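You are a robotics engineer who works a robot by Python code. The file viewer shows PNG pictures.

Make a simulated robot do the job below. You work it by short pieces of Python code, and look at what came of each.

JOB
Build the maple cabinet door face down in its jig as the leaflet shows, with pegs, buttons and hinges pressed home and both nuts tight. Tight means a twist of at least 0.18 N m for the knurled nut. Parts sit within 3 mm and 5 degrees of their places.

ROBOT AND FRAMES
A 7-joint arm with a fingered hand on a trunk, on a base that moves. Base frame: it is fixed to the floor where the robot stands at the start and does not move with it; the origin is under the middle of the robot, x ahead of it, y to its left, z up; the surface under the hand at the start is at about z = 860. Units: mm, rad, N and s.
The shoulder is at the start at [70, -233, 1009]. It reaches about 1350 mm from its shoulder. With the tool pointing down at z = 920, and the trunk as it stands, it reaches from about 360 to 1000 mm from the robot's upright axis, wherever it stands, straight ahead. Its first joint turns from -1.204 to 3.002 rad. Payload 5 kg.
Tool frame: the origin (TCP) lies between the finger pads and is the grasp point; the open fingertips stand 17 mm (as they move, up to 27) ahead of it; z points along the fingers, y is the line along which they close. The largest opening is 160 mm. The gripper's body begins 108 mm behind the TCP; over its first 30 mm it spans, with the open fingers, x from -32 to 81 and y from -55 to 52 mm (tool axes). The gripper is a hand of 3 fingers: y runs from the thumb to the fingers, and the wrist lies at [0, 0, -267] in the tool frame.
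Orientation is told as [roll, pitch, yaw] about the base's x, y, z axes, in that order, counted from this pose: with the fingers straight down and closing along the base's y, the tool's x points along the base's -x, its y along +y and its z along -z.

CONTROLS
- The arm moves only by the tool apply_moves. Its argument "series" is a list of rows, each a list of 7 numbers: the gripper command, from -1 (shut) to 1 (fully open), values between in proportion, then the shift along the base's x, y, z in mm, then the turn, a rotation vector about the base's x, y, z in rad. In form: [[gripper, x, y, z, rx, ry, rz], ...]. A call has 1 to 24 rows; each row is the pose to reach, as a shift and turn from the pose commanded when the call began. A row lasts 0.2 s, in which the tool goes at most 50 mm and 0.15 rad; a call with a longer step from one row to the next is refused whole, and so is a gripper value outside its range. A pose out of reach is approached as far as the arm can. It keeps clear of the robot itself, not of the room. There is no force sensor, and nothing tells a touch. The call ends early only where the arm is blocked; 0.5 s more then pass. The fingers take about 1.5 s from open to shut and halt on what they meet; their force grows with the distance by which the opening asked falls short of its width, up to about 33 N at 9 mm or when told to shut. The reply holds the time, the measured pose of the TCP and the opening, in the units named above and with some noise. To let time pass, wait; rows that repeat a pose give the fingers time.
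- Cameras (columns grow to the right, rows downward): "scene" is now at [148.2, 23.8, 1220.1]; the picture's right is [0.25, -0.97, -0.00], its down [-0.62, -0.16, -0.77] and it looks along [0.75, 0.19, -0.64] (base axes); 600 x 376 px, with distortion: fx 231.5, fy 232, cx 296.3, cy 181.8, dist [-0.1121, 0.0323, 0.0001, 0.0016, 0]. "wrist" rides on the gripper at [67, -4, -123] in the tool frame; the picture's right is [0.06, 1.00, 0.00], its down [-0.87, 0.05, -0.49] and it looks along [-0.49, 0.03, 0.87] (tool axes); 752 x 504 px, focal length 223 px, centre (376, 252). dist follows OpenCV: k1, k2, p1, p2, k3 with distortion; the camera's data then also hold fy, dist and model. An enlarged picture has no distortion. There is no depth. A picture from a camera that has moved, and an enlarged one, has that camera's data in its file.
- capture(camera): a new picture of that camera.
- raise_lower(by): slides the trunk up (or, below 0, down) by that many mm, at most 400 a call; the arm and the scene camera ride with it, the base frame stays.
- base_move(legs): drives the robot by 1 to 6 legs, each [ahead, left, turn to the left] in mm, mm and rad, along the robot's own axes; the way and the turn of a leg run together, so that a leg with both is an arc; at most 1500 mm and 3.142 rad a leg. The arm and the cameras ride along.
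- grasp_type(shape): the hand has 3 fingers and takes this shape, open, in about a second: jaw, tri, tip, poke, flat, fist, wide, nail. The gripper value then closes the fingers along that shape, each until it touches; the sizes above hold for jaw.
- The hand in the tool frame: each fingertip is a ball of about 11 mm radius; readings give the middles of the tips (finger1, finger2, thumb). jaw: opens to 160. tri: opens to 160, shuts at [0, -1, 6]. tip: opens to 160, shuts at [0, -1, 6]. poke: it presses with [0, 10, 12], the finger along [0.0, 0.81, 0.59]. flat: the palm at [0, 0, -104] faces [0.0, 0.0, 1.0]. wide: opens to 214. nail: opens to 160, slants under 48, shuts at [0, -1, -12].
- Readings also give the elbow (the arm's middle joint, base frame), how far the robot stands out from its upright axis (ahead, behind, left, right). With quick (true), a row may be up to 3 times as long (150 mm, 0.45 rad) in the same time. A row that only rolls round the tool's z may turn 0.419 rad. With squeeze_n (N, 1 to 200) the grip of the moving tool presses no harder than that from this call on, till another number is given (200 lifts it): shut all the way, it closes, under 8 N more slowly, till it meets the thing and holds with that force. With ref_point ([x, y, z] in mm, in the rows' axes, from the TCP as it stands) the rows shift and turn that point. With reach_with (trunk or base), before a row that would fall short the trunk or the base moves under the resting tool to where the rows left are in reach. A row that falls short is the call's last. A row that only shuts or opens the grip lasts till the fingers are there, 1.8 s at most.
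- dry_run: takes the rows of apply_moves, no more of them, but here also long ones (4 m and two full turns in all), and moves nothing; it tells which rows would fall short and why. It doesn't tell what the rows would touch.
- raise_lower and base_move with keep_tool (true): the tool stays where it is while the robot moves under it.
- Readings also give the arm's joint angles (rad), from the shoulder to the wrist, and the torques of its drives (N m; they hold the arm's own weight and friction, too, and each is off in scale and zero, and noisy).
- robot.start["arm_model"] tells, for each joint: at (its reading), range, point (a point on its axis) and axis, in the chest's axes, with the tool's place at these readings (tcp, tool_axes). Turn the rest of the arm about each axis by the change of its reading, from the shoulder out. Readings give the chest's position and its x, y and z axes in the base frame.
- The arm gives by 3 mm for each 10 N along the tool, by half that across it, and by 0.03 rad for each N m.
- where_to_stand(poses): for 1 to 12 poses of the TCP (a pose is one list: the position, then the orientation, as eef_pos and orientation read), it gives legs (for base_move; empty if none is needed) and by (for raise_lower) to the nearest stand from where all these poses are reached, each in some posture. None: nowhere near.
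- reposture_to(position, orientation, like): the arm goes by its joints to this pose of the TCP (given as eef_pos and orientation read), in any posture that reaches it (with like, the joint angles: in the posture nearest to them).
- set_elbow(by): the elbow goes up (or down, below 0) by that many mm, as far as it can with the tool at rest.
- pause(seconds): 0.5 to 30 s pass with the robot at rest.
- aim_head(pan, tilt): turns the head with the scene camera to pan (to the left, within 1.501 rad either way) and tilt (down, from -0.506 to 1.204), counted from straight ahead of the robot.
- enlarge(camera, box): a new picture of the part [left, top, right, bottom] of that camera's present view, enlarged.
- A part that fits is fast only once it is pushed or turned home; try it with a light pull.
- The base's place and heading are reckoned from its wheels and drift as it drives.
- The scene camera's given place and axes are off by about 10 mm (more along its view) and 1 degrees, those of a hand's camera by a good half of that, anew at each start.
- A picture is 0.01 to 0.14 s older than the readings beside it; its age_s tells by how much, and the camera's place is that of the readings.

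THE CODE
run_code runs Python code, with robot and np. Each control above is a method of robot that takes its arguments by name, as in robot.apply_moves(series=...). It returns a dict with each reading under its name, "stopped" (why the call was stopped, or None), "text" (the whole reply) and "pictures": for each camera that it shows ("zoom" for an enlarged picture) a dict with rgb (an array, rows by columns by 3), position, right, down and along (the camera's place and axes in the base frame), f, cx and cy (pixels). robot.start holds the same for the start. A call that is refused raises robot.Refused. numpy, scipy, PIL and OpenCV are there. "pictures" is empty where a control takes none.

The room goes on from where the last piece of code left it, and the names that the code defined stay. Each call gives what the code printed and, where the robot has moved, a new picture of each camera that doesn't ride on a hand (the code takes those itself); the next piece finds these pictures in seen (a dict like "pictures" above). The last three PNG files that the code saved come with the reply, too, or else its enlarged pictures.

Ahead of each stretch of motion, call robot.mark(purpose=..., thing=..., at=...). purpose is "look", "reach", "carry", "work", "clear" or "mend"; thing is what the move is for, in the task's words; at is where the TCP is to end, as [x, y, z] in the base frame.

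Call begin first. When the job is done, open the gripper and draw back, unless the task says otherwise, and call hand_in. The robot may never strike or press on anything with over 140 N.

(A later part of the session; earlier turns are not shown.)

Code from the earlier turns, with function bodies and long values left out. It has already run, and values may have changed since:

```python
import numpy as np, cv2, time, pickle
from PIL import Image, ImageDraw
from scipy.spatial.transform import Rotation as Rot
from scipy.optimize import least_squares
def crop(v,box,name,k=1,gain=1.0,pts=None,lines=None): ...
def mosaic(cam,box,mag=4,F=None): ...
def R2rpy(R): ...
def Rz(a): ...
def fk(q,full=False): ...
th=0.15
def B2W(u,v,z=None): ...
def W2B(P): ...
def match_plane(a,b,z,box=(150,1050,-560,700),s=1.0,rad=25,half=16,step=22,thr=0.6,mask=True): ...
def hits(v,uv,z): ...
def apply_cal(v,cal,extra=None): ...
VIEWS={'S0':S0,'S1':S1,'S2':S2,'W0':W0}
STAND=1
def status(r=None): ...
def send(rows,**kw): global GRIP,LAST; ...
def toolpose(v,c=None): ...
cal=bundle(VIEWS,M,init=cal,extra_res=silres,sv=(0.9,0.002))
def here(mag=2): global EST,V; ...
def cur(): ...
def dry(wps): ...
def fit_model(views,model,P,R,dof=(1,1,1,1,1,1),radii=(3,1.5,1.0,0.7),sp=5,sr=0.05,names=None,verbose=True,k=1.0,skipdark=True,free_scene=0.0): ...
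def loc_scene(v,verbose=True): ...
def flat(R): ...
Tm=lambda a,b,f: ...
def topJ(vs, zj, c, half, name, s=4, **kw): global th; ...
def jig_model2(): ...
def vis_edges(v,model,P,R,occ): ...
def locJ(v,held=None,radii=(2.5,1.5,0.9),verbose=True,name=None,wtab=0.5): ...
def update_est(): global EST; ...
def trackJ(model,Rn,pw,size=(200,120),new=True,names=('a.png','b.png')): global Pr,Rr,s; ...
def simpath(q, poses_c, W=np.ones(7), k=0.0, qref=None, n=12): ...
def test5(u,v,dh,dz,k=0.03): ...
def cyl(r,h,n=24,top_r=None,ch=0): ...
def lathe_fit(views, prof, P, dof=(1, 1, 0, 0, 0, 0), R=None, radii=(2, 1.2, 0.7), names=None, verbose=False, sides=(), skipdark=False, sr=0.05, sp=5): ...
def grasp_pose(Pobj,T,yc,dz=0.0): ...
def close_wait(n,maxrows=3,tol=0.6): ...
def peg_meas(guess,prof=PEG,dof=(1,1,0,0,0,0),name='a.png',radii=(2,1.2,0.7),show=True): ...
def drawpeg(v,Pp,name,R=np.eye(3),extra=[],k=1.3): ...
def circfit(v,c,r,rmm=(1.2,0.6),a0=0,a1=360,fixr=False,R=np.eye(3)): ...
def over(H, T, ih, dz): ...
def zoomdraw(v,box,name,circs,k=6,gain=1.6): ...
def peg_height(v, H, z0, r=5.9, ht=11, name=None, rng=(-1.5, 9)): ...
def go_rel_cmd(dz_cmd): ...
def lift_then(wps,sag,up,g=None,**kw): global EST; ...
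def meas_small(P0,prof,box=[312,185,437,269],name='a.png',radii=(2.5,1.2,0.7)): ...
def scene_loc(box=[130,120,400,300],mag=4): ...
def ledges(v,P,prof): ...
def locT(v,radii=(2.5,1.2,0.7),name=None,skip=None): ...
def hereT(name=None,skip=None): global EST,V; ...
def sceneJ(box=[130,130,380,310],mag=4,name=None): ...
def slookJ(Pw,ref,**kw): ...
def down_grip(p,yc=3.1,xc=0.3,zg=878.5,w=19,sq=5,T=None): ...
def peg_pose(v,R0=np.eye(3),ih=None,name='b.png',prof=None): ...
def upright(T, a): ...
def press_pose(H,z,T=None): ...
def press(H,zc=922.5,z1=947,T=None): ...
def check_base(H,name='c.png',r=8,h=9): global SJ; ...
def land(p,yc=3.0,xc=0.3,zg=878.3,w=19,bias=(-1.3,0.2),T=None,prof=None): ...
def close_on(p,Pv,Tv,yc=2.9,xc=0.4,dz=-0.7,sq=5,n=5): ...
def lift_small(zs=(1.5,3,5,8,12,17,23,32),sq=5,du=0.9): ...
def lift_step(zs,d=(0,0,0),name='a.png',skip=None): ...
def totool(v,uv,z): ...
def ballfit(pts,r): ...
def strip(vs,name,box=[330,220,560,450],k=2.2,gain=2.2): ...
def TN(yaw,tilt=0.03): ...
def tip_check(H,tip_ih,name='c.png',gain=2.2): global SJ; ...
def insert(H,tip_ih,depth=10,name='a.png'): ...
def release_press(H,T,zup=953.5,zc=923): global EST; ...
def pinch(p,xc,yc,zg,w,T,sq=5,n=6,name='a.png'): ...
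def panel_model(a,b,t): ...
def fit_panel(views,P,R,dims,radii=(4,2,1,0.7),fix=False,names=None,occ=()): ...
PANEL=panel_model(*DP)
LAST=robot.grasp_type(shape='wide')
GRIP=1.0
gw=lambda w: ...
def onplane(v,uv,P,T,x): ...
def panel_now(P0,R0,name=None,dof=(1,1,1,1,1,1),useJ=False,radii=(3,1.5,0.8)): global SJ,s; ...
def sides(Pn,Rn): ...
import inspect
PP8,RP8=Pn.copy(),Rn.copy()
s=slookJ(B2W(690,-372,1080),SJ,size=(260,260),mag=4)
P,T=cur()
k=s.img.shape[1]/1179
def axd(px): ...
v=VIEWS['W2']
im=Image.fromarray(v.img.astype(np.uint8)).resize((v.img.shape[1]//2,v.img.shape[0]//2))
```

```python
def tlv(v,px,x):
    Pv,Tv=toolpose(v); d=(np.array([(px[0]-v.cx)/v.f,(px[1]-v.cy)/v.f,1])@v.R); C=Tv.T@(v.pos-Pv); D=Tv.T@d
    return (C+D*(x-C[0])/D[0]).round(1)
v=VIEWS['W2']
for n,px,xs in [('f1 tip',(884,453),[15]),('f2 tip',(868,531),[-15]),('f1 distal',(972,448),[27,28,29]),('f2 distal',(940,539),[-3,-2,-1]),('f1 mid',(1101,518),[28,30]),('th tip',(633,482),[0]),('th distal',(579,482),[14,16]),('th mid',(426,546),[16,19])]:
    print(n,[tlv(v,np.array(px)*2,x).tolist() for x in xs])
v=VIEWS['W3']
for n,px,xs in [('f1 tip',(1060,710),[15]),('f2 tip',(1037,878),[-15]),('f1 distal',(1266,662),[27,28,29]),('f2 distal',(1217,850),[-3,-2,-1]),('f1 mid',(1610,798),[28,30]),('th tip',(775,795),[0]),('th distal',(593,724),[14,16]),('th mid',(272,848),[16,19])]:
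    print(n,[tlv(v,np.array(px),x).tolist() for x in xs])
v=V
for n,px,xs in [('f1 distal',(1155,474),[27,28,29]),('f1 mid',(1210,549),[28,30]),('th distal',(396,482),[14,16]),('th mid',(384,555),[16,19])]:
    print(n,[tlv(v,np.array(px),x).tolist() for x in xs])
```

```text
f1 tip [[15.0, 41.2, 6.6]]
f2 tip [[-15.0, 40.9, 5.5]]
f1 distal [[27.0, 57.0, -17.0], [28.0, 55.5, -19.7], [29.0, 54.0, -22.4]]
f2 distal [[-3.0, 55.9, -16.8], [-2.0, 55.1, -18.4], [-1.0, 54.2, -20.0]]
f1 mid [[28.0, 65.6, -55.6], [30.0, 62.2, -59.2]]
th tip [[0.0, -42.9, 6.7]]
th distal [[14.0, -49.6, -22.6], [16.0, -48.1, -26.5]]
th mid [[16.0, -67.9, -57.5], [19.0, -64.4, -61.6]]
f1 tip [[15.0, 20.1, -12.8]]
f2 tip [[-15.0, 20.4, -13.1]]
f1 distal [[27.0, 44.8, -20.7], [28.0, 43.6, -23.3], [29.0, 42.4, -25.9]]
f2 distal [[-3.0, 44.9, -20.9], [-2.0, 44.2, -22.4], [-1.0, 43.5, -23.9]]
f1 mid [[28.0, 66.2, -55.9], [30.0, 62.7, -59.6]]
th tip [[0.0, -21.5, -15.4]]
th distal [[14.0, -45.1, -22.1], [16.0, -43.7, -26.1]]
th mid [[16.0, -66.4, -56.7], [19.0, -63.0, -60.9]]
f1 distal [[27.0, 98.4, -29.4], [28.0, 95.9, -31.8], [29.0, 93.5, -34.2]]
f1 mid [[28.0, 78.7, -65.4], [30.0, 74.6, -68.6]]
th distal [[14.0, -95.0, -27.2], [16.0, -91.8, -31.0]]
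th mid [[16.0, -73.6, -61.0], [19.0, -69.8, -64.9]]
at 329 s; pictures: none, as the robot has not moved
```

```python
def TH(theta,yaw=0.0):
    # hand pointing along +u (turned by yaw), pitched down by theta, two fingers below, thumb on top
    c,s_=np.cos(theta),np.sin(theta); Q=Rz(th+yaw)
    z=Q@[c,0,-s_]; y=Q@[-s_,0,-c]; return np.c_[np.cross(y,z),y,z]
d=np.radians
print(np.round(Rot.from_matrix(TH(d(90))@cur()[1].T).as_rotvec(),3))
seq=[('push0',B2W(575,-372,912),TH(d(70))),('push1',B2W(640,-372,912),TH(d(40))),('pick',B2W(672,-352,897),TH(d(36))),('lift',B2W(672,-352,1020),TH(d(10))),('mid',B2W(560,-150,1030),TH(d(10))),('over',B2W(412,22,1020),TH(d(10))),('in',B2W(425,22,987),TH(d(10))),('rel',B2W(412,22,965),TH(d(36))),('out',B2W(360,22,965),TH(d(36)))]
cp=np.array(LAST['chest position']); CA=np.array(LAST['chest axes']); q0=np.array(LAST['joint angles'])
print('chest B',W2B(cp),'shoulder',W2B(cp+CA.T@[66.5,-232.9,0.8]))
for back,side in [(0,0),(100,0),(200,0),(200,-100),(300,-100)]:
    c=cp+B2W(-back,side,0)
    P,T=cur(); ps=[(CA@(P-c),CA@T)]+[(CA@(p-c),CA@t) for n,p,t in seq]
    out=simpath(q0,ps,k=0.03,qref=np.array([2.3,0.5,-1.9,1.8,-0.7,0.6,1.0]))
    print('back',back,side)
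    for n,(q,e,el) in zip(['now']+[a[0] for a in seq],out):
        pts=fk(q,True)[3]; print('  ',n,q.round(2),'err %.0f'%e,'elbow',W2B(c+CA.T@el).round(),'w5',W2B(c+CA.T@pts[4]).round())
dry([(p,t,GRIP) for n,p,t in seq])
```

```text
[ 0.   -0.05  0.01]
chest B [ -53.05  233.15 1007.3 ] shoulder [-144.35    8.8  1007.48]
back 0 0
   now [ 2.19 -0.08 -2.55  1.   -1.06  1.06 -1.2 ] err 0 elbow [ 267. -234. 1305.] w5 [ 680. -295. 1218.]
   push0 [ 2.4   0.4  -2.39  1.72 -0.7   0.47 -0.87] err 0 elbow [  30. -379. 1376.] w5 [ 429. -339. 1232.]
   push1 [ 2.3   0.57 -2.37  1.88 -0.33 -0.05 -0.89] err 0 elbow [ -20. -448. 1312.] w5 [ 365. -375. 1146.]
   pick [ 2.26  0.53 -2.37  1.87 -0.25 -0.14 -0.89] err 0 elbow [  12. -445. 1301.] w5 [ 386. -362. 1115.]
   lift [ 2.23  0.68 -2.32  1.96  0.1  -0.41 -1.1 ] err 0 elbow [ -53. -484. 1264.] w5 [ 327. -385. 1098.]
   mid [ 2.35  0.61 -2.21  2.38 -0.13 -0.8  -0.86] err 0 elbow [ -49. -446. 1324.] w5 [ 241. -201. 1131.]
   over [ 2.41  0.52 -2.18  2.51 -0.27 -0.79 -0.63] err 126 elbow [ -25. -408. 1366.] w5 [ 207. -132. 1140.]
   in [ 2.41  0.51 -2.18  2.51 -0.27 -0.77 -0.63] err 106 elbow [ -20. -405. 1368.] w5 [ 209. -128. 1139.]
   rel [ 2.41  0.5  -2.18  2.51 -0.28 -0.5  -0.55] err 75 elbow [ -16. -403. 1370.] w5 [ 210. -126. 1138.]
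   out [ 2.41  0.51 -2.18  2.51 -0.28 -0.44 -0.54] err 113 elbow [ -18. -404. 1369.] w5 [ 209. -127. 1139.]
back 100 0
   now [ 2.04 -0.19 -2.54  0.64 -1.21  1.09 -1.39] err 19 elbow [ 231. -201. 1224.] w5 [ 649. -282. 1207.]
   push0 [ 2.25  0.29 -2.28  1.46 -0.8   0.52 -0.95] err 0 elbow [  18. -368. 1333.] w5 [ 430. -334. 1230.]
   push1 [ 2.2   0.44 -2.29  1.66 -0.35  0.02 -0.88] err 0 elbow [ -32. -429. 1291.] w5 [ 363. -371. 1143.]
   pick [ 2.18  0.38 -2.35  1.64 -0.24 -0.06 -0.85] err 0 elbow [  -1. -413. 1289.] w5 [ 383. -356. 1112.]
   lift [ 2.19  0.49 -2.34  1.75  0.13 -0.37 -1.01] err 0 elbow [ -55. -447. 1278.] w5 [ 326. -380. 1099.]
   mid [ 2.33  0.44 -2.26  2.18 -0.06 -0.75 -0.81] err 0 elbow [ -66. -401. 1349.] w5 [ 237. -196. 1132.]
   over [ 2.7   0.05 -2.19  2.48 -0.52 -0.98  0.09] err 22 elbow [ -37. -153. 1505.] w5 [ 136.   31. 1163.]
   in [ 2.82 -0.11 -2.38  2.51 -0.23 -1.05  0.08] err 9 elbow [ -30.  -45. 1525.] w5 [ 134.   25. 1139.]
   rel [ 2.75  0.1  -2.2   2.42 -0.44 -0.42  0.  ] err 0 elbow [ -75. -156. 1518.] w5 [ 149.   22. 1203.]
   out [ 2.72  0.19 -2.1   2.5  -0.56 -0.42  0.04] err 6 elbow [ -97. -200. 1509.] w5 [ 106.   22. 1207.]
back 200 0
   now [ 2.02 -0.19 -2.5   0.63 -0.96  1.03 -1.17] err 57 elbow [ 133. -205. 1215.] w5 [ 552. -282. 1199.]
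   push0 [ 2.21  0.08 -2.43  1.19 -0.64  0.69 -0.88] err 0 elbow [  11. -296. 1320.] w5 [ 423. -325. 1218.]
   push1 [ 2.16  0.24 -2.39  1.41 -0.24  0.13 -0.79] err 0 elbow [ -38. -368. 1292.] w5 [ 359. -363. 1137.]
   pick [ 2.14  0.18 -2.43  1.38 -0.14  0.06 -0.75] err 0 elbow [ -10. -352. 1282.] w5 [ 378. -348. 1106.]
   lift [ 2.16  0.29 -2.42  1.51  0.19 -0.3  -0.86] err 0 elbow [ -59. -388. 1286.] w5 [ 324. -373. 1100.]
   mid [ 2.34  0.25 -2.34  1.96  0.01 -0.67 -0.71] err 0 elbow [ -88. -337. 1370.] w5 [ 232. -188. 1132.]
   over [ 2.51  0.1  -2.14  2.33 -0.5  -0.97 -0.13] err 0 elbow [ -83. -225. 1448.] w5 [ 110.   12. 1151.]
   in [ 2.43  0.08 -2.16  2.31 -0.47 -1.03 -0.19] err 0 elbow [ -50. -238. 1419.] w5 [ 128.    7. 1120.]
   rel [ 2.51  0.12 -2.07  2.2  -0.6  -0.38 -0.14] err 0 elbow [ -93. -234. 1449.] w5 [ 146.   17. 1201.]
   out [ 2.53  0.17 -2.03  2.31 -0.66 -0.41 -0.08] err 0 elbow [-120. -247. 1456.] w5 [  96.   19. 1203.]
back 200 -100
   now [ 2.09 -0.22 -2.55  0.77 -0.73  1.09 -0.88] err 46 elbow [ 128. -278. 1249.] w5 [ 548. -327. 1198.]
   push0 [ 2.3   0.   -2.46  1.33 -0.52  0.65 -0.67] err 0 elbow [  14. -345. 1359.] w5 [ 416. -337. 1218.]
   push1 [ 2.24  0.14 -2.42  1.52 -0.22  0.04 -0.64] err 0 elbow [ -17. -415. 1332.] w5 [ 362. -370. 1142.]
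   pick [ 2.2   0.09 -2.43  1.49 -0.17 -0.05 -0.62] err 0 elbow [  10. -403. 1314.] w5 [ 382. -355. 1112.]
   lift [ 2.23  0.19 -2.43  1.62  0.14 -0.44 -0.76] err 0 elbow [ -33. -439. 1323.] w5 [ 331. -380. 1110.]
   mid [ 2.4   0.1  -2.28  2.   -0.14 -0.77 -0.49] err 0 elbow [ -47. -358. 1404.] w5 [ 241. -181. 1145.]
   over [ 2.6  -0.14 -2.    2.29 -0.84 -0.93  0.33] err 0 elbow [ -40. -186. 1471.] w5 [ 106.   46. 1146.]
   in [ 2.55 -0.19 -2.04  2.27 -0.85 -0.98  0.34] err 0 elbow [  -8. -179. 1450.] w5 [ 124.   48. 1115.]
   rel [ 2.54 -0.04 -1.95  2.18 -0.71 -0.37  0.06] err 0 elbow [ -52. -248. 1462.] w5 [ 145.   24. 1201.]
   out [ 2.59 -0.01 -1.91  2.29 -0.75 -0.39  0.14] err 0 elbow [ -77. -248. 1477.] w5 [  94.   27. 1201.]
back 300 -100
   now [ 2.05 -0.2  -2.5   0.74 -0.57  0.98 -0.77] err 93 elbow [  30. -295. 1231.] w5 [ 450. -347. 1183.]
   push0 [ 2.18 -0.17 -2.56  0.98 -0.45  0.83 -0.65] err 0 elbow [  -4. -291. 1295.] w5 [ 410. -330. 1203.]
   push1 [ 2.15 -0.03 -2.48  1.22 -0.17  0.18 -0.58] err 0 elbow [ -39. -360. 1291.] w5 [ 356. -363. 1132.]
   pick [ 2.11 -0.07 -2.5   1.18 -0.12  0.1  -0.56] err 0 elbow [ -16. -346. 1269.] w5 [ 376. -347. 1102.]
   lift [ 2.16  0.02 -2.49  1.33  0.15 -0.33 -0.63] err 0 elbow [ -56. -380. 1295.] w5 [ 326. -370. 1106.]
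   mid [ 2.37 -0.05 -2.35  1.76 -0.08 -0.65 -0.44] err 0 elbow [ -88. -302. 1389.] w5 [ 233. -174. 1140.]
   over [ 2.53 -0.17 -2.09  2.08 -0.59 -0.86  0.07] err 0 elbow [-107. -194. 1446.] w5 [ 102.   27. 1147.]
   in [ 2.51 -0.22 -2.14  2.06 -0.56 -0.9   0.08] err 0 elbow [ -84. -176. 1431.] w5 [ 118.   28. 1116.]
   rel [ 2.54 -0.14 -2.07  1.96 -0.55 -0.28 -0.04] err 0 elbow [-117. -204. 1451.] w5 [ 138.   21. 1196.]
   out [ 2.57 -0.1  -2.04  2.07 -0.6  -0.32  0.02] err 0 elbow [-142. -215. 1466.] w5 [  90.   23. 1198.]
would fall short: row 6, 7, 8, 9 (row 6: joint 4 at its end (1 is at the shoulder); short by 148.0 mm and 0.0 rad; the last pose is in reach with the trunk moved by -200.0 mm; with reach_with the robot looks for a place from which the rows are in reach)
fingertips at the last pose, as now bent (base frame): [[291.0, 52.0, 880.0], [286.0, 81.0, 879.0], [411.0, 85.0, 1049.0]]
at 329 s; pictures: scene
```

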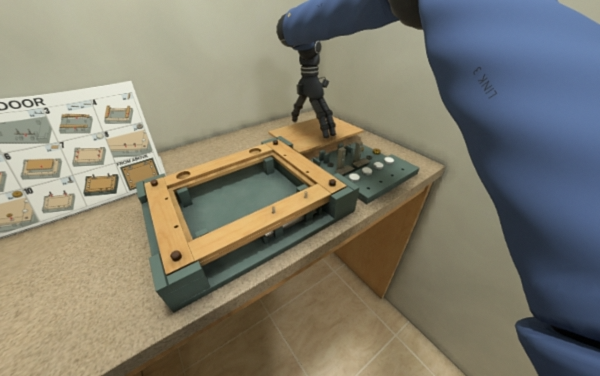

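```python
for back,side,dz,dh in [(0,0,300,0),(0,0,400,0),(0,0,-200,0),(0,0,0,-0.5),(100,0,0,-0.3),(150,0,0,-0.1),(180,0,0,0),(160,-60,0,0)]:
    c=cp+B2W(-back,side,dz); CB=CA@Rz(dh).T
    ps=[(CA@(p-cp),CA@t) for n,p,t in seq[:4]]
    out=simpath(q0,ps,k=0.03,qref=np.array([2.3,0.5,-1.9,1.8,-0.7,0.6,1.0])); q=out[-1][0]
    ps=[(CB@(p-c),CB@t) for n,p,t in seq[5:]]
    out=simpath(q,ps,k=0.03,qref=np.array([2.3,0.5,-1.9,1.8,-0.7,0.6,1.0]))
    print('back',back,side,dz,dh)
    for n,(q,e,el) in zip([a[0] for a in seq[5:]],out):
        pts=fk(q,True)[3]; print('  ',n,q.round(2),'err %.0f'%e,'elbow',W2B(c+CB.T@el).round(),'w5',W2B(c+CB.T@pts[4]).round())
print(robot.where_to_stand(poses=[[*map(float,p),*map(float,R2rpy(t))] for n,p,t in seq[2:]]))
```

```text
back 0 0 300 0
   over [ 1.17  0.5  -2.23  2.49  1.32 -0.79 -2.77] err 38 elbow [  67. -465. 1089.] w5 [107. -52. 992.]
   in [-0.64  0.56  0.07  2.5  -0.37  0.05 -2.61] err 267 elbow [-529.  -70.  904.] w5 [-125. -194.  957.]
   rel [ 0.4   1.81 -1.86  2.5   1.39  0.54 -2.64] err 578 elbow [-524. -398. 1394.] w5 [-329. -243. 1049.]
   out [-0.95  1.45 -0.26  2.5   0.79  0.12 -2.78] err 360 elbow [-519. -404. 1233.] w5 [-216. -232.  990.]
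back 0 0 400 0
   over [ 0.98  0.5  -2.23  2.4   1.37 -0.67 -2.88] err 12 elbow [  25. -435. 1105.] w5 [  74.  -21. 1019.]
   in [ 0.78  0.51 -2.05  2.34  1.31 -0.64 -3.  ] err 0 elbow [ -25. -397. 1036.] w5 [ 78.  14. 992.]
   rel [ 1.04  0.43 -2.13  2.43  1.27 -1.28 -2.83] err 0 elbow [  77. -425. 1125.] w5 [ 124.   -6. 1068.]
   out [ 1.    0.48 -2.19  2.5   1.36 -1.19 -2.93] err 11 elbow [  42. -433. 1112.] w5 [  75.  -11. 1067.]
back 0 0 -200 0
   over [ 2.96  0.48 -1.91  2.49 -0.68 -0.38  0.04] err 19 elbow [-204. -237. 1310.] w5 [  88.   25. 1145.]
   in [ 2.94  0.45 -1.91  2.51 -0.7  -0.41  0.07] err 22 elbow [-183. -233. 1314.] w5 [  95.   31. 1128.]
   rel [ 2.87  0.49 -1.83  2.4  -0.75  0.07 -0.03] err 0 elbow [-172. -265. 1299.] w5 [ 116.   22. 1172.]
   out [ 2.9   0.57 -1.76  2.47 -0.8   0.12  0.02] err 0 elbow [-211. -284. 1284.] w5 [  62.   22. 1168.]
back 0 0 0 -0.5
   over [ 2.31  0.09 -1.71  2.5  -0.46 -0.94 -0.44] err 13 elbow [ -89. -313. 1381.] w5 [ 120.  -17. 1157.]
   in [ 2.51 -0.05 -2.    2.51 -0.02 -1.07 -0.55] err 2 elbow [ -46. -212. 1447.] w5 [ 133.  -21. 1111.]
   rel [ 2.65  0.01 -1.85  2.42 -0.37 -0.41 -0.19] err 0 elbow [-104. -160. 1498.] w5 [ 148.   15. 1202.]
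   out [ 2.62  0.09 -1.79  2.5  -0.46 -0.41 -0.18] err 5 elbow [-139. -192. 1490.] w5 [ 104.   14. 1207.]
back 100 0 0 -0.3
   over [ 2.46  0.03 -1.93  2.4  -0.42 -0.99 -0.27] err 0 elbow [ -86. -245. 1436.] w5 [ 112.    1. 1150.]
   in [ 2.36  0.01 -1.95  2.38 -0.38 -1.05 -0.36] err 0 elbow [ -52. -270. 1398.] w5 [ 130.   -7. 1117.]
   rel [ 2.5   0.04 -1.86  2.28 -0.58 -0.39 -0.18] err 0 elbow [ -96. -230. 1451.] w5 [ 147.   16. 1202.]
   out [ 2.52  0.09 -1.83  2.39 -0.62 -0.42 -0.13] err 0 elbow [-127. -240. 1458.] w5 [  97.   17. 1203.]
back 150 0 0 -0.1
   over [ 2.46  0.1  -2.01  2.38 -0.57 -0.99 -0.14] err 0 elbow [ -68. -253. 1433.] w5 [ 112.   11. 1152.]
   in [ 2.38  0.08 -2.04  2.36 -0.53 -1.06 -0.21] err 0 elbow [ -36. -266. 1404.] w5 [ 131.    5. 1120.]
   rel [ 2.49  0.12 -1.96  2.26 -0.65 -0.4  -0.14] err 0 elbow [ -82. -249. 1443.] w5 [ 147.   17. 1202.]
   out [ 2.52  0.16 -1.93  2.37 -0.69 -0.42 -0.07] err 0 elbow [-110. -256. 1453.] w5 [  97.   19. 1203.]
back 180 0 0 0
   over [ 2.45  0.15 -2.06  2.37 -0.62 -0.99 -0.11] err 0 elbow [ -63. -263. 1425.] w5 [ 112.   13. 1152.]
   in [ 2.38  0.13 -2.09  2.35 -0.58 -1.05 -0.17] err 0 elbow [ -32. -268. 1401.] w5 [ 131.    8. 1121.]
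   rel [ 2.48  0.16 -2.01  2.25 -0.67 -0.4  -0.13] err 0 elbow [ -77. -257. 1438.] w5 [ 147.   17. 1202.]
   out [ 2.51  0.2  -1.99  2.36 -0.71 -0.42 -0.06] err 0 elbow [-105. -264. 1448.] w5 [  97.   20. 1203.]
back 160 -60 0 0
   over [ 2.56 -0.04 -2.    2.39 -0.88 -0.98  0.3 ] err 0 elbow [ -19. -206. 1468.] w5 [ 110.   45. 1149.]
   in [ 2.5  -0.08 -2.03  2.37 -0.89 -1.04  0.32] err 0 elbow [  17. -201. 1445.] w5 [ 129.   47. 1118.]
   rel [ 2.51  0.07 -1.93  2.28 -0.76 -0.4   0.03] err 0 elbow [ -37. -267. 1453.] w5 [ 148.   23. 1203.]
   out [ 2.56  0.1  -1.9   2.38 -0.8  -0.42  0.12] err 0 elbow [ -63. -265. 1469.] w5 [  97.   27. 1203.]
{'stopped': None, 'text': 'legs: [[-150.0, 0.0, 0.0]]\nby: 0.0', 'legs': [[-150.0, 0.0, 0.0]], 'by': 0.0, 'pictures': {}}
at 329 s; pictures: scene
```

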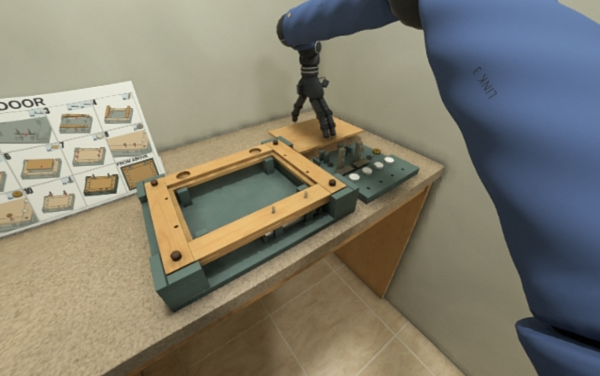

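```python
for kx in ['W0','W2','W4','W7']: print(kx,VIEWS[kx].tips.tolist())
# stands and forks from the present wrist picture
for n,px,z in [('stand far end a',(500,202),889.2),('stand far end b',(511,267),889.2),('stand2 a',(579,601),889.2),('stand2 b',(583,630),889.2)]:
    print(n,W2B(hits(V,np.array([px],float),z)[0]))
v=VIEWS['W3']
for n,px in [('fork far',(952,700)),('fork far2',(950,765)),('fork1 far',(982,402)),('fork1 far2',(977,490)),('stop',(988,265))]:
    print(n,W2B(hits(v,np.array([px],float),897)[0]))
print(PANEL[0].shape if isinstance(PANEL,tuple) else type(PANEL))
```

```text
W0 [[14.4, 89.9, 7.7], [-15.1, 90.3, 6.9], [0.1, -91.5, 5.2]]
W2 [[15.1, 42.1, 4.1], [-14.5, 42.0, 5.3], [0.1, -43.9, 3.1]]
W4 [[15.3, 61.5, 5.7], [-15.8, 62.7, 7.1], [0.3, -65.3, 5.2]]
W7 [[15.4, 89.7, 7.1], [-14.0, 88.7, 7.2], [0.5, -89.6, 5.7]]
stand far end a [ 764.67 -450.89  889.2 ]
stand far end b [ 765.2  -435.65  889.2 ]
stand2 a [ 764.76 -313.15  889.2 ]
stand2 b [ 765.51 -296.81  889.2 ]
fork far [ 530.32 -349.29  897.  ]
fork far2 [ 531.26 -367.57  897.  ]
fork1 far [ 531.16 -280.62  897.  ]
fork1 far2 [ 531.79 -298.6   897.  ]
stop [ 529.94 -255.62  897.  ]
(316, 6)
at 329 s; pictures: none, as the robot has not moved
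```

```python
def ftip(w):
    y=w/2+10.5; return np.array([0,y,np.interp(y,[11,88,101,110,119],[6,6,-1,-6,-12])])
def byball(Pb,theta,w,yaw=0.0):
    T=TH(theta,yaw); return (np.array(Pb)-T@ftip(w),T,gw(w))
def gopath(poses,check=True,**kw):
    P0,R0=cur(); st=cal['stand'].get(STAND); Q=Rz(-st[2])
    rows=[[float(g),*map(float,Q@(p-P0)),*map(float,Q@Rot.from_matrix(t@R0.T).as_rotvec())] for p,t,g in poses]
    a=np.array([[0]*7]+rows); print('rows',len(rows),'max step %.1f'%np.linalg.norm(np.diff(a[:,1:4],axis=0),axis=1).max(),'rot %.3f'%np.linalg.norm(np.diff(a[:,4:],axis=0),axis=1).max())
    if check:
        t=robot.dry_run(series=rows if len(rows)<=24 else rows[::-2][::-1])['text']
        if 'every row is in reach' not in t: print('DRY:',t); raise RuntimeError('dry run')
    send(rows,**kw); status(); return LAST
yw=-0.012
P,T=cur(); print('ball now',W2B(P+T@ftip(181)))
path=[(592,916,91.5,181),(578,926,87,181),(558,924,82,181),(548,911,80,181),(547.4,898,80,181),(549,893.7,79,178),
      (557,893.7,76,165),(567,893.7,72,147),(578,893.7,67,127),(589,893.7,61,106),(600,893.7,54.5,85),(611,893.7,48,65),(620,893.7,42,49),(626.5,893.7,38,38),(629,893.7,36,34),(626,893.7,36,34),(619,893.7,36,34)]
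poses=[byball(B2W(u,-371.9+yw*(u-661),z),d(t),w,yw) for u,z,t,w in path]
robot.mark(purpose='mend',thing='panel',at=list(map(float,poses[-1][0])))
gopath(poses)
Pn,Rn=panel_now(PP8+B2W(77,-1,0),RP8,'p.png',radii=(10,6,3,1.5,0.8)); print(W2B(Pn))
crop(V,[0,0,V.img.shape[1],V.img.shape[0]],'w.png',1,1.3)
```

```text
ball now [ 592.81 -369.28  909.37]
rows 17 max step 22.8 rot 0.113
t 332.9 B [ 619.65 -370.76  943.7 ] rpy [-0.836, -0.002] yaw-th 1.545 w 144.3 q [ 2.16  0.69 -2.03  1.88 -0.66 -0.05 -0.96] elbowB [ -46. -488. 1248.] stop None
   tips [[14.6, 90.7, 4.8], [-15.3, 91.1, 3.7], [-0.8, -67.8, 5.1]] tq [10.15, -16.3, -9.19, 1.79, -1.33, 0.24, -0.08] chest z 1008.6
   loc n=45 med 0.29 adj [ 3.44 -0.08 -6.01 -0.77 -9.17 -0.23] sd [0.41 0.72 0.62 0.85 1.61 1.64]
   HERE B [ 622.68 -370.55  935.91] tilt [-842.6    1.1] yaw-th 1.5459
   locJ scene n 991 med 0.21 table 264 0.06 adj [ 1.46 -1.18  0.5   0.65  0.91  0.05] sd [0.09 0.16 0.14 0.19 0.15 0.21]
   fit n [57, 89] med [0.29, 0.57] B [ 736.95 -373.29  900.26] rpy(bench) [0.0019, 0.0214, 0.0238] sd [0.13 0.09 0.08 0.05 0.06 0.09]
   panel in tool [ -0.14 -49.46 109.04] normal in tool [   2. -761. -649.]
[ 736.95 -373.29  900.26]
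at 335 s; pictures: scene, p.png, w.png
```

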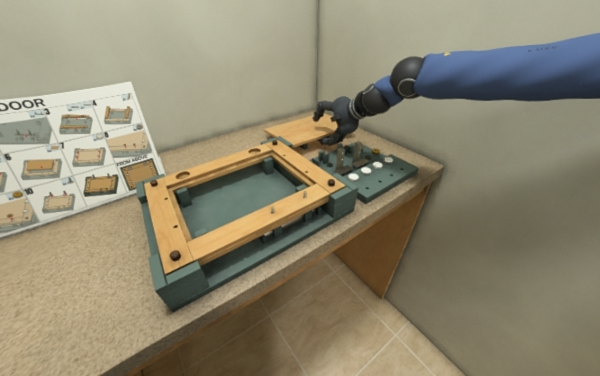

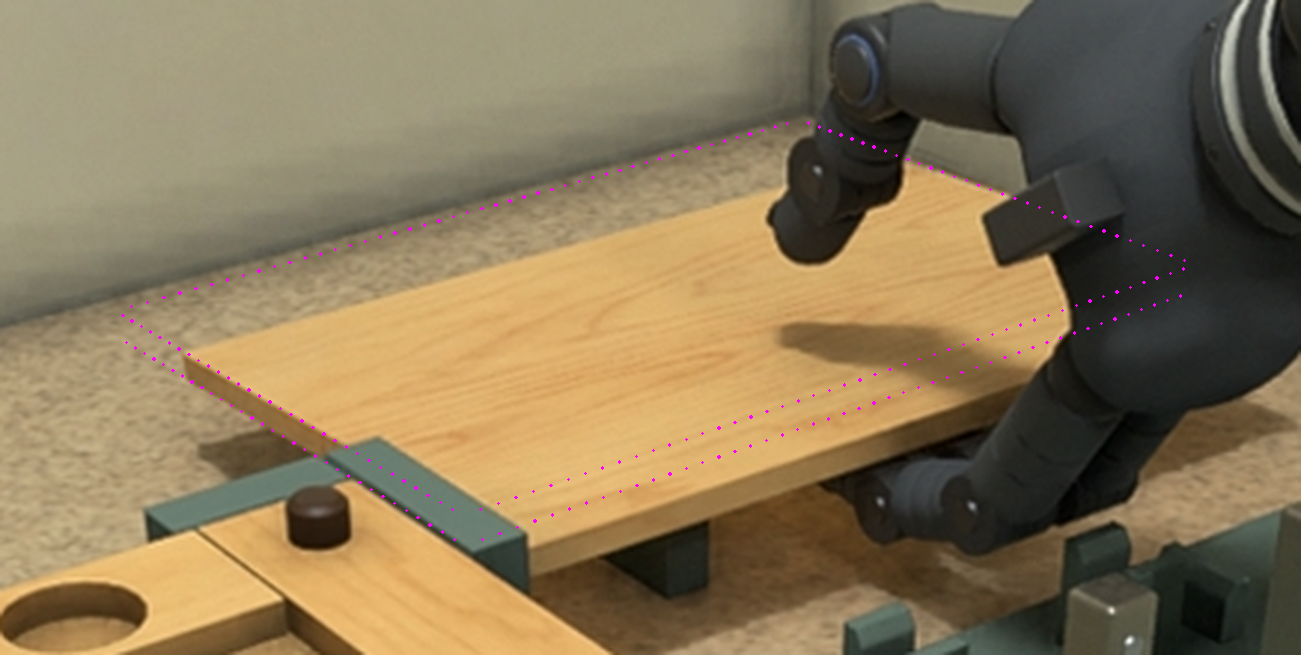

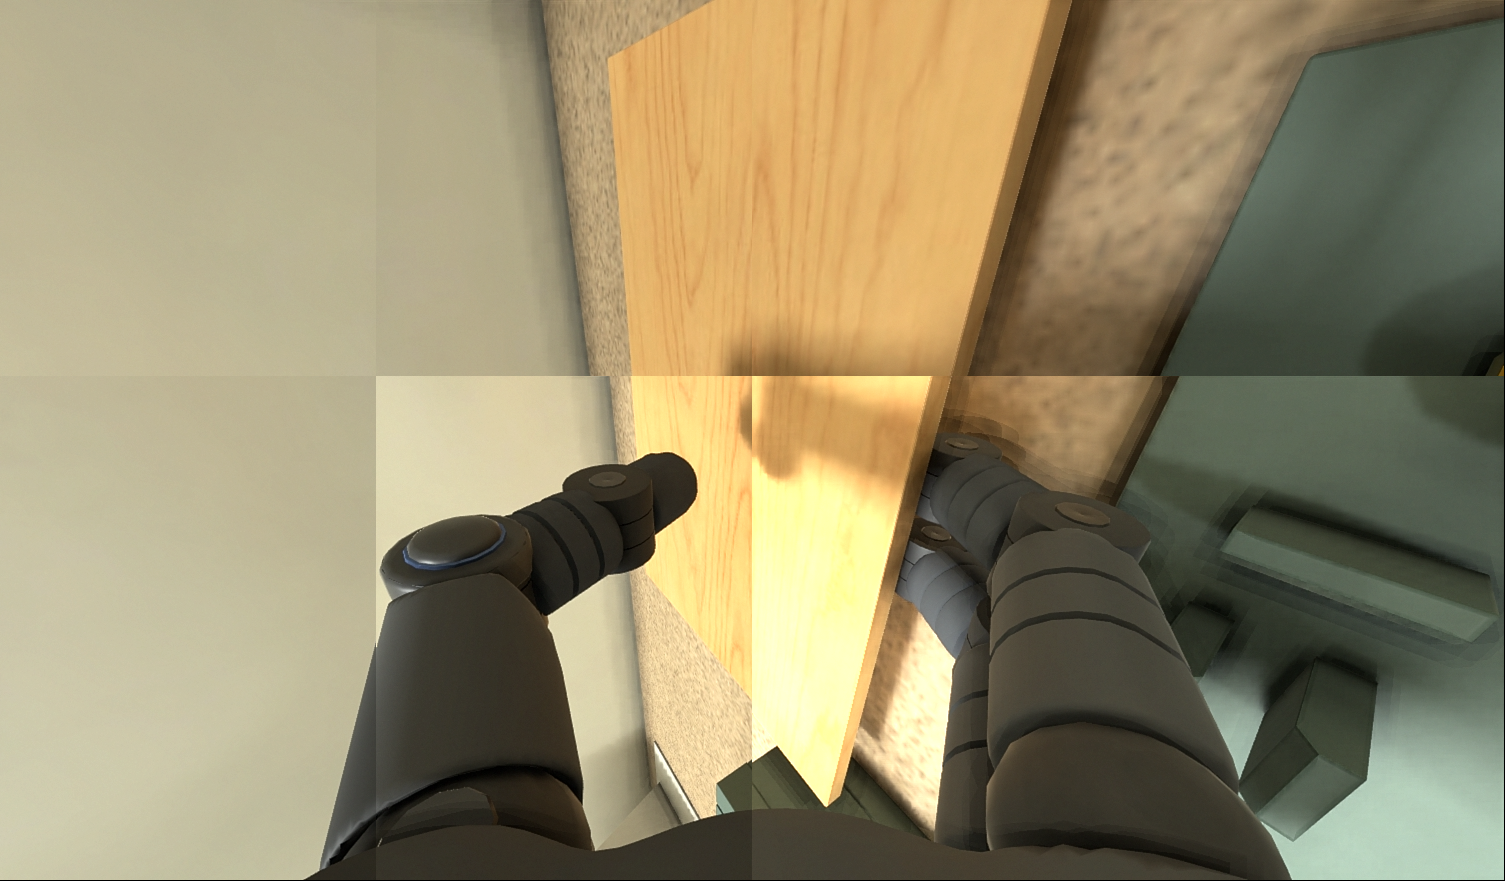

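```python
LAST=robot.pause(seconds=0.5); status()
print('commanded',W2B(poses[-1][0]))
P,T=here()
SJ=sceneJ(); s=slookJ(B2W(640,-372,900),SJ,size=(150,80),mag=4)
crop(s,[0,0,s.img.shape[1],s.img.shape[0]],'s.png',1,1.3)
crop(V,[0,0,V.img.shape[1],V.img.shape[0]],'w.png',1,1.3)
print([W2B(P+T@t).round(1).tolist() for t in np.array(LAST['fingertips'])])
```

```text
t 335.1 B [ 630.62 -371.11  918.8 ] rpy [-0.951, 0.004] yaw-th 1.557 w 33.3 q [ 2.1   0.73 -2.03  1.92 -0.53 -0.18 -1.02] elbowB [ -57. -502. 1216.] stop None
   tips [[14.7, 28.8, 8.0], [-15.4, 29.2, 8.0], [-0.4, -30.5, 5.0]] tq [59.65, -8.66, 29.89, -7.35, 2.7, -0.95, -0.08] chest z 1008.0
commanded [ 630.31 -371.53  919.47]
   loc n=3 med 0.09 adj [-0.37 -1.08 -0.2  -0.99  0.39 -0.21] sd [0.55 0.44 1.   2.82 2.81 2.92]
   HERE B [ 630.33 -371.33  918.81] tilt [-948.5    3.5] yaw-th 1.5605
   locJ scene n 996 med 0.20 table 266 0.06 adj [ 1.46 -1.09  0.5   0.59  0.9  -0.02] sd [0.09 0.15 0.13 0.19 0.15 0.2 ]
[[619.9, -386.0, 890.8], [620.0, -355.9, 890.4], [652.2, -371.1, 940.7]]
at 335 s; pictures: scene, s.png, w.png
```

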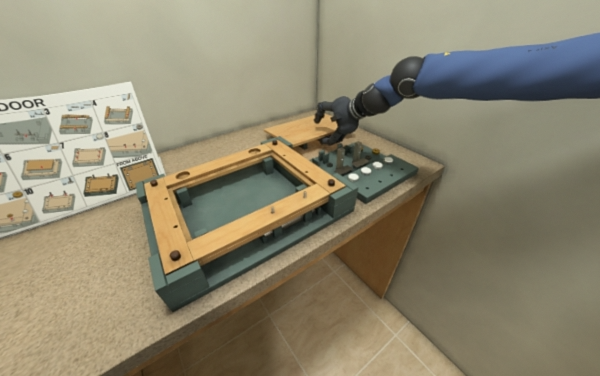

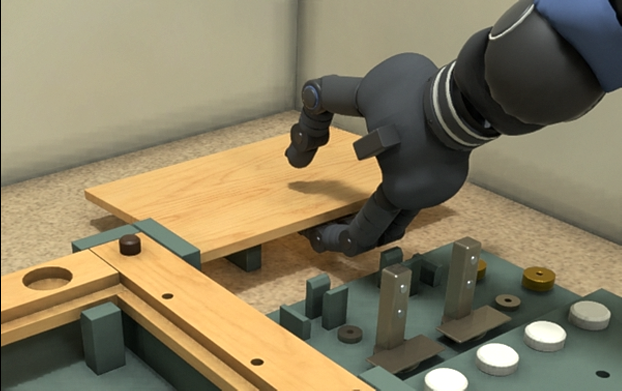

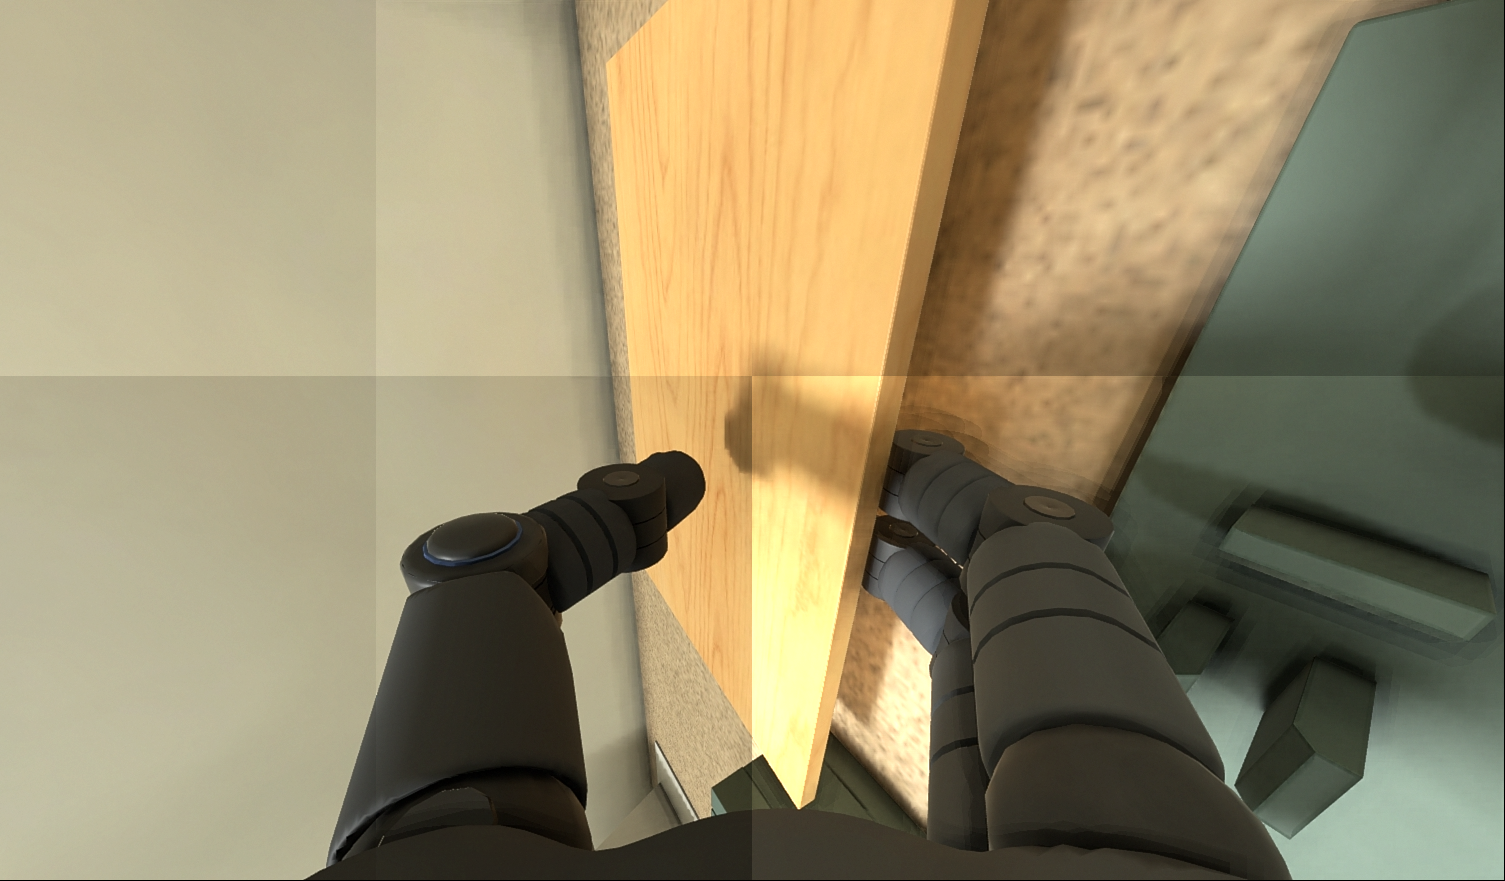

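```python
def RT(tilt,yaw=-0.0027,roll=0.0):
    # panel with its far side down by tilt
    return Rz(th+yaw)@Rot.from_euler('xyz',[roll,tilt,0]).as_matrix()
print(Rot.from_matrix(Rz(-th)@RP8).as_euler('xyz'))
s=slookJ(B2W(690,-372,900),SJ,size=(150,80),mag=4)
for u0 in (690,700):
    Pn,Rn=fit_model([V,s],PANEL,B2W(u0,-372,904),RT(0.08,-0.012),radii=(12,8,5,3,1.5,0.8),sp=10,names=['w.png','p.png'])
print('panel in tool',T.T@(Pn-P),'near edge mid (bottom)',W2B(Pn+Rn@[-98.6,0,-9]),'in tool',T.T@(Pn+Rn@[-98.6,0,-4.5]-P))
```

```text
[-0.    0.   -0.01]
   fit n [145, 137] med [0.12, 0.33] B [ 694.17 -372.28  903.78] rpy(bench) [-0.0007, 0.0719, -0.0117] sd [0.08 0.09 0.05 0.04 0.04 0.06]
   fit n [149, 136] med [0.12, 0.31] B [ 694.27 -372.34  903.72] rpy(bench) [-0.0004, 0.0714, -0.0114] sd [0.08 0.09 0.05 0.04 0.04 0.06]
panel in tool [  0.3  -25.    60.76] near edge mid (bottom) [ 595.28 -371.22  901.77] in tool [  0.2   30.44 -20.9 ]
at 335 s; pictures: w.png, p.png
```

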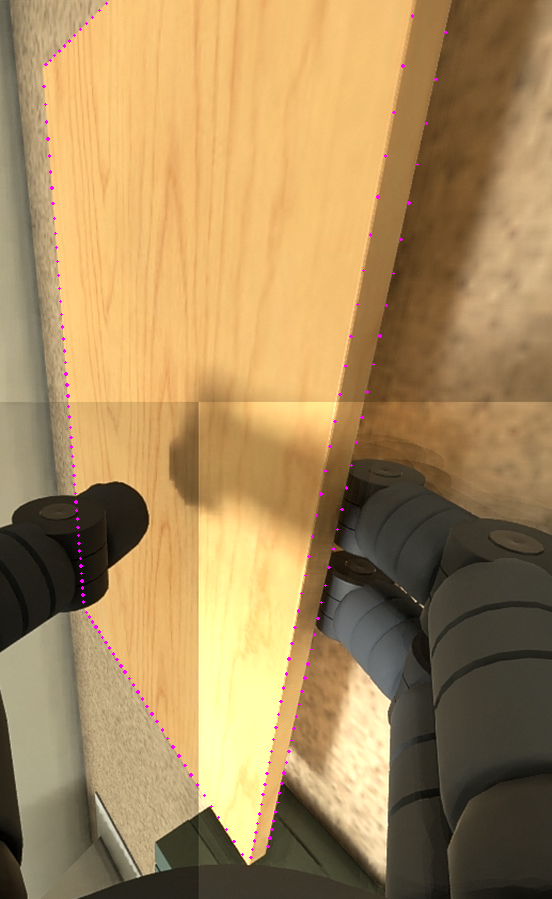

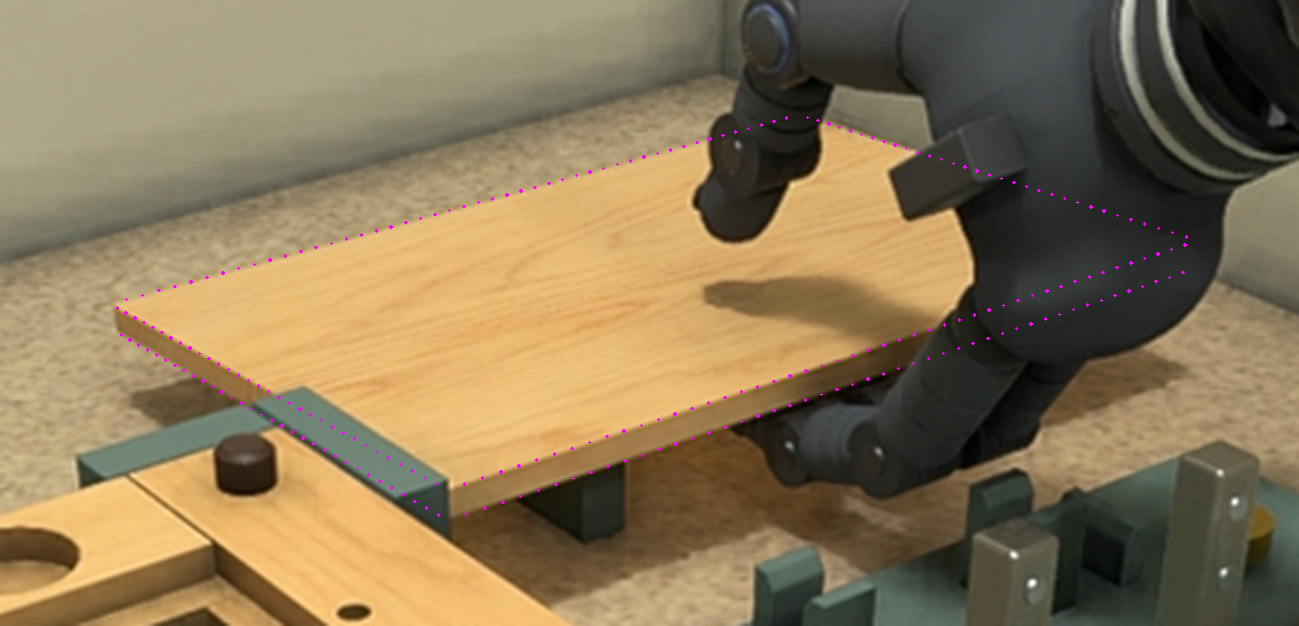

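```python
PP9,RP9=Pn.copy(),Rn.copy()
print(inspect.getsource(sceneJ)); 
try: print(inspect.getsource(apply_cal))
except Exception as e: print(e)
SJ3=SJ; adj3=SJ.extra.copy()
hd=LAST['robot x, y, heading'][2]; dv=Rz(-hd)@B2W(-180,0,0); print(dv)
robot.mark(purpose='reach',thing='panel',at=list(map(float,LAST['eef_pos'])))
LAST=robot.base_move(legs=[[float(dv[0]),float(dv[1]),0.0]],keep_tool=True); print(LAST['text'][:300]); status(); print(LAST['robot x, y, heading'])
```

```text
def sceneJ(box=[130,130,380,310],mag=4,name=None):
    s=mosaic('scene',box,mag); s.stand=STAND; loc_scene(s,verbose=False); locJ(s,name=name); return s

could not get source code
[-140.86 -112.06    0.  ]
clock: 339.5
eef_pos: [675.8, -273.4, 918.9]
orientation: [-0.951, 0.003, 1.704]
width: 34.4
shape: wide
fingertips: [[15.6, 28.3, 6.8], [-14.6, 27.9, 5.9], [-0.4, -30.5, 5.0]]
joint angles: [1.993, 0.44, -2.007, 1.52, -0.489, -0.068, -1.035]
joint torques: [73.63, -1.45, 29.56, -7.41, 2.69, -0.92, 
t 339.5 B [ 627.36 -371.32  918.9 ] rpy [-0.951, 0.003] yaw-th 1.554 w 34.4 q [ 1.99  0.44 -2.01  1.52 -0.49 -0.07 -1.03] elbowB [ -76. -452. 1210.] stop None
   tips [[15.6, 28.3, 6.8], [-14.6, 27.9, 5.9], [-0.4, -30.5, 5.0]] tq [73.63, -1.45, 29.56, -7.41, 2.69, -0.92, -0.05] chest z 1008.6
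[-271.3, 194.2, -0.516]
at 340 s; pictures: scene
```

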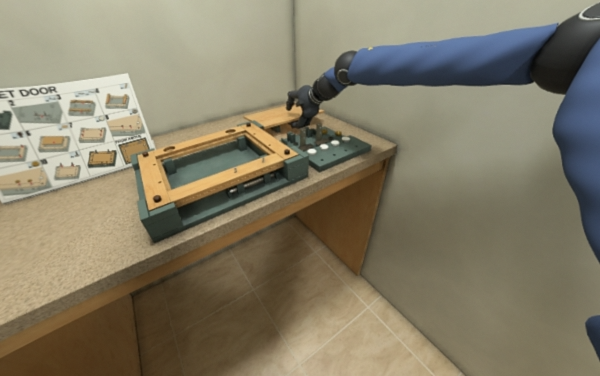

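```python
STAND=4; cal['stand'][4]=cal['stand'][3].copy()
SBOX=[120,90,400,260]
sv=mosaic('scene',SBOX,4); sv.stand=4
c0=np.array([450,50.])
for it in range(3):
    apply_cal(sv,cal,adj3)
    m=match_plane(sv,VIEWS['W1'],cal['z'],rad=14 if it==0 else 6,thr=0.55); m=np.c_[m[:,:2],hits(VIEWS['W1'],m[:,2:],cal['z'])[:,:2]]
    A=hits(sv,m[:,:2],cal['z'])[:,:2];Bm=m[:,2:]
    r=least_squares(lambda x:((A-c0)@Rz(x[2]*1e-3)[:2,:2].T+c0+x[:2]-Bm).ravel(),np.zeros(3),loss='soft_l1',f_scale=0.3)
    print(len(m),r.x,np.median(np.abs(r.fun))); cal['stand'][4]=cal['stand'][4]+r.x*[1,1,1e-3]
print(cal['stand'])
sv.extra=adj3.copy(); loc_scene(sv); locJ(sv,name='j.png'); print(adj3*[1,1,1,1e3,1e3,1e3])
```

```text
71 [4.8  1.21 0.62] 0.11988358150492218
74 [ 0.01 -0.03 -0.04] 0.12807759938871754
75 [ 0.    0.   -0.01] 0.1278352709731081
{0: array([-1.07,  2.13,  0.  ]), 2: array([1.29, 3.65, 0.01]), 3: array([-0.85,  0.17,  0.  ]), 4: array([3.95, 1.35, 0.  ])}
   loc n=266 med 0.10 adj [ 0.91 -0.77  0.25  0.38  0.47 -0.09] sd [0.13 0.31 0.15 0.12 0.16 0.27]
   locJ scene n 958 med 0.23 table 266 0.05 adj [ 0.79 -1.13  0.19  0.49  0.36  0.17] sd [0.12 0.19 0.13 0.13 0.13 0.21]
[ 1.46 -1.09  0.5   0.59  0.9  -0.02]
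at 340 s; pictures: j.png
```

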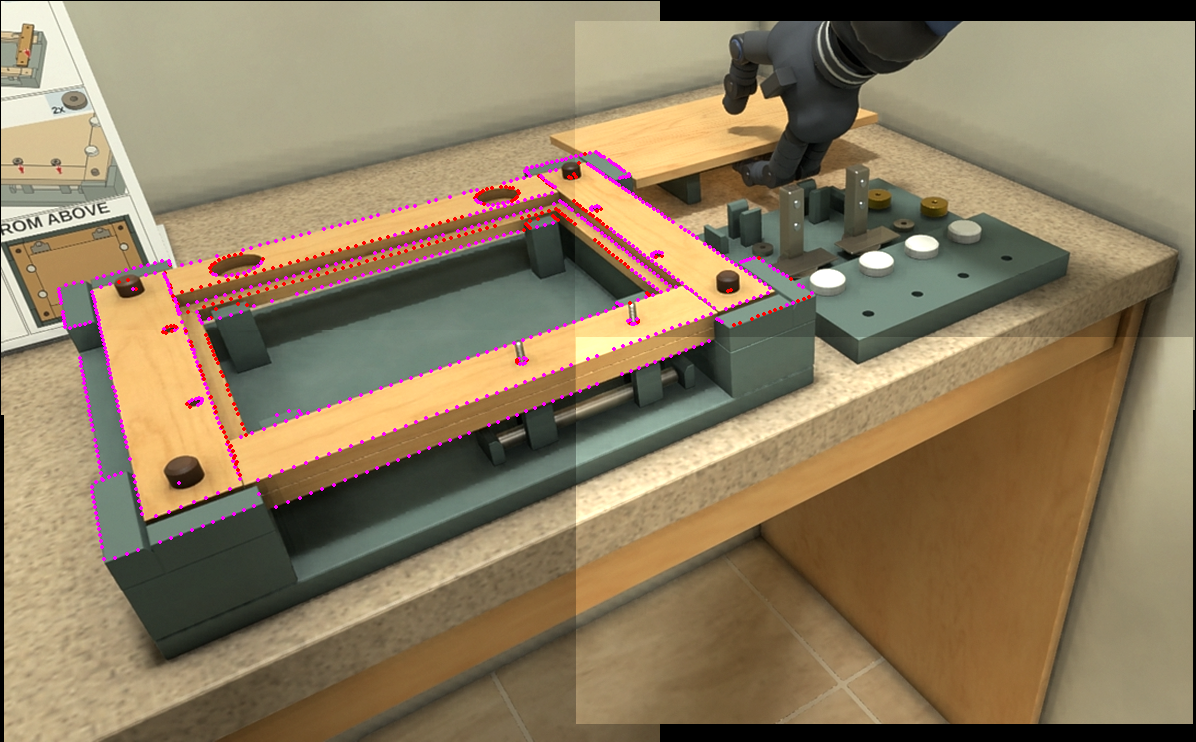

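```python
sceneJ.__defaults__=([130,100,380,250],4,None)
Pn,Rn=panel_now(PP9,RP9); P,T=cur()
print('near edge',W2B(Pn+Rn@[-98.6,0,-9]),'tips',[W2B(P+T@t).round(1).tolist() for t in np.array(LAST['fingertips'])])
e=W2B(Pn+Rn@[-98.6,0,-9]); vb=W2B(P)[1]; vt=e[1]+20
b0=W2B(P+T@ftip(34)); print(b0)
path=[(b0[0]+2,vb,b0[2]-5),(b0[0]+5,vb,881),(e[0]+31,vb+3,878.2),(e[0]+32,(vb+vt)/2+2,878),(e[0]+32,vt,878)]
poses=[byball(B2W(*p),d(35),34,yw) for p in path]
robot.mark(purpose='reach',thing='panel',at=list(map(float,poses[-1][0])))
gopath(poses)
Pn,Rn=panel_now(B2W(W2B(Pn)[0],W2B(Pn)[1],898.5),RT(0.0,yw),'p.png',radii=(6,3,1.5,0.8)); P,T=cur()
print('near edge',W2B(Pn+Rn@[-98.6,0,-9]),'tips',[W2B(P+T@t).round(1).tolist() for t in np.array(LAST['fingertips'])])
```

```text
loc n=4 med 0.14 adj [-0.64 -0.82 -0.8  -0.71  1.   -0.19] sd [0.56 0.44 1.02 2.83 2.81 2.92]
   HERE B [ 632.24 -372.25  917.26] tilt [-950.4    4.1] yaw-th 1.5580
   locJ scene n 950 med 0.22 table 239 0.06 adj [ 0.68 -1.19  0.26  0.46  0.44  0.27] sd [0.13 0.18 0.13 0.13 0.13 0.2 ]
   fit n [108, 101] med [0.05, 0.32] B [ 692.89 -371.6   904.15] rpy(bench) [-0.0009, 0.0609, -0.0086] sd [0.09 0.11 0.06 0.04 0.05 0.07]
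   panel in tool [ -1.48 -24.59  56.96] normal in tool [   3. -848. -531.]
near edge [ 593.92 -370.75  901.17] tips [[621.1, -387.8, 890.3], [621.0, -357.6, 891.1], [654.0, -372.0, 939.2]]
[ 621.13 -372.21  891.4 ]
rows 5 max step 9.8 rot 0.010
t 340.9 B [ 633.32 -349.26  904.2 ] rpy [-0.964, 0.0] yaw-th 1.555 w 33.7 q [ 1.97  0.43 -2.    1.54 -0.48 -0.12 -1.02] elbowB [ -69. -450. 1199.] stop None
   tips [[15.6, 28.3, 6.8], [-14.8, 28.3, 6.4], [-0.4, -30.5, 5.0]] tq [70.42, -0.89, 27.58, -7.31, 2.36, -0.75, -0.05] chest z 1008.6
   loc n=4 med 0.18 adj [-1.1  -1.32 -0.72 -0.88  1.14 -0.78] sd [0.52 0.41 0.95 2.86 2.85 2.9 ]
   HERE B [ 637.36 -350.75  903.7 ] tilt [-961.7   -1.3] yaw-th 1.5569
   locJ scene n 965 med 0.22 table 233 0.07 adj [ 0.65 -1.13  0.36  0.39  0.4   0.28] sd [0.13 0.18 0.14 0.13 0.14 0.21]
   fit n [107, 84] med [0.17, 0.57] B [ 695.95 -371.53  898.86] rpy(bench) [-0.008, -0.0086, -0.0332] sd [0.09 0.11 0.06 0.05 0.06 0.07]
   panel in tool [ 19.97 -29.73  51.04] normal in tool [ -10. -815. -579.]
near edge [ 597.48 -368.33  889.01] tips [[626.5, -366.2, 876.6], [626.6, -335.8, 876.8], [658.9, -350.7, 925.9]]
at 341 s; pictures: scene, p.png
```

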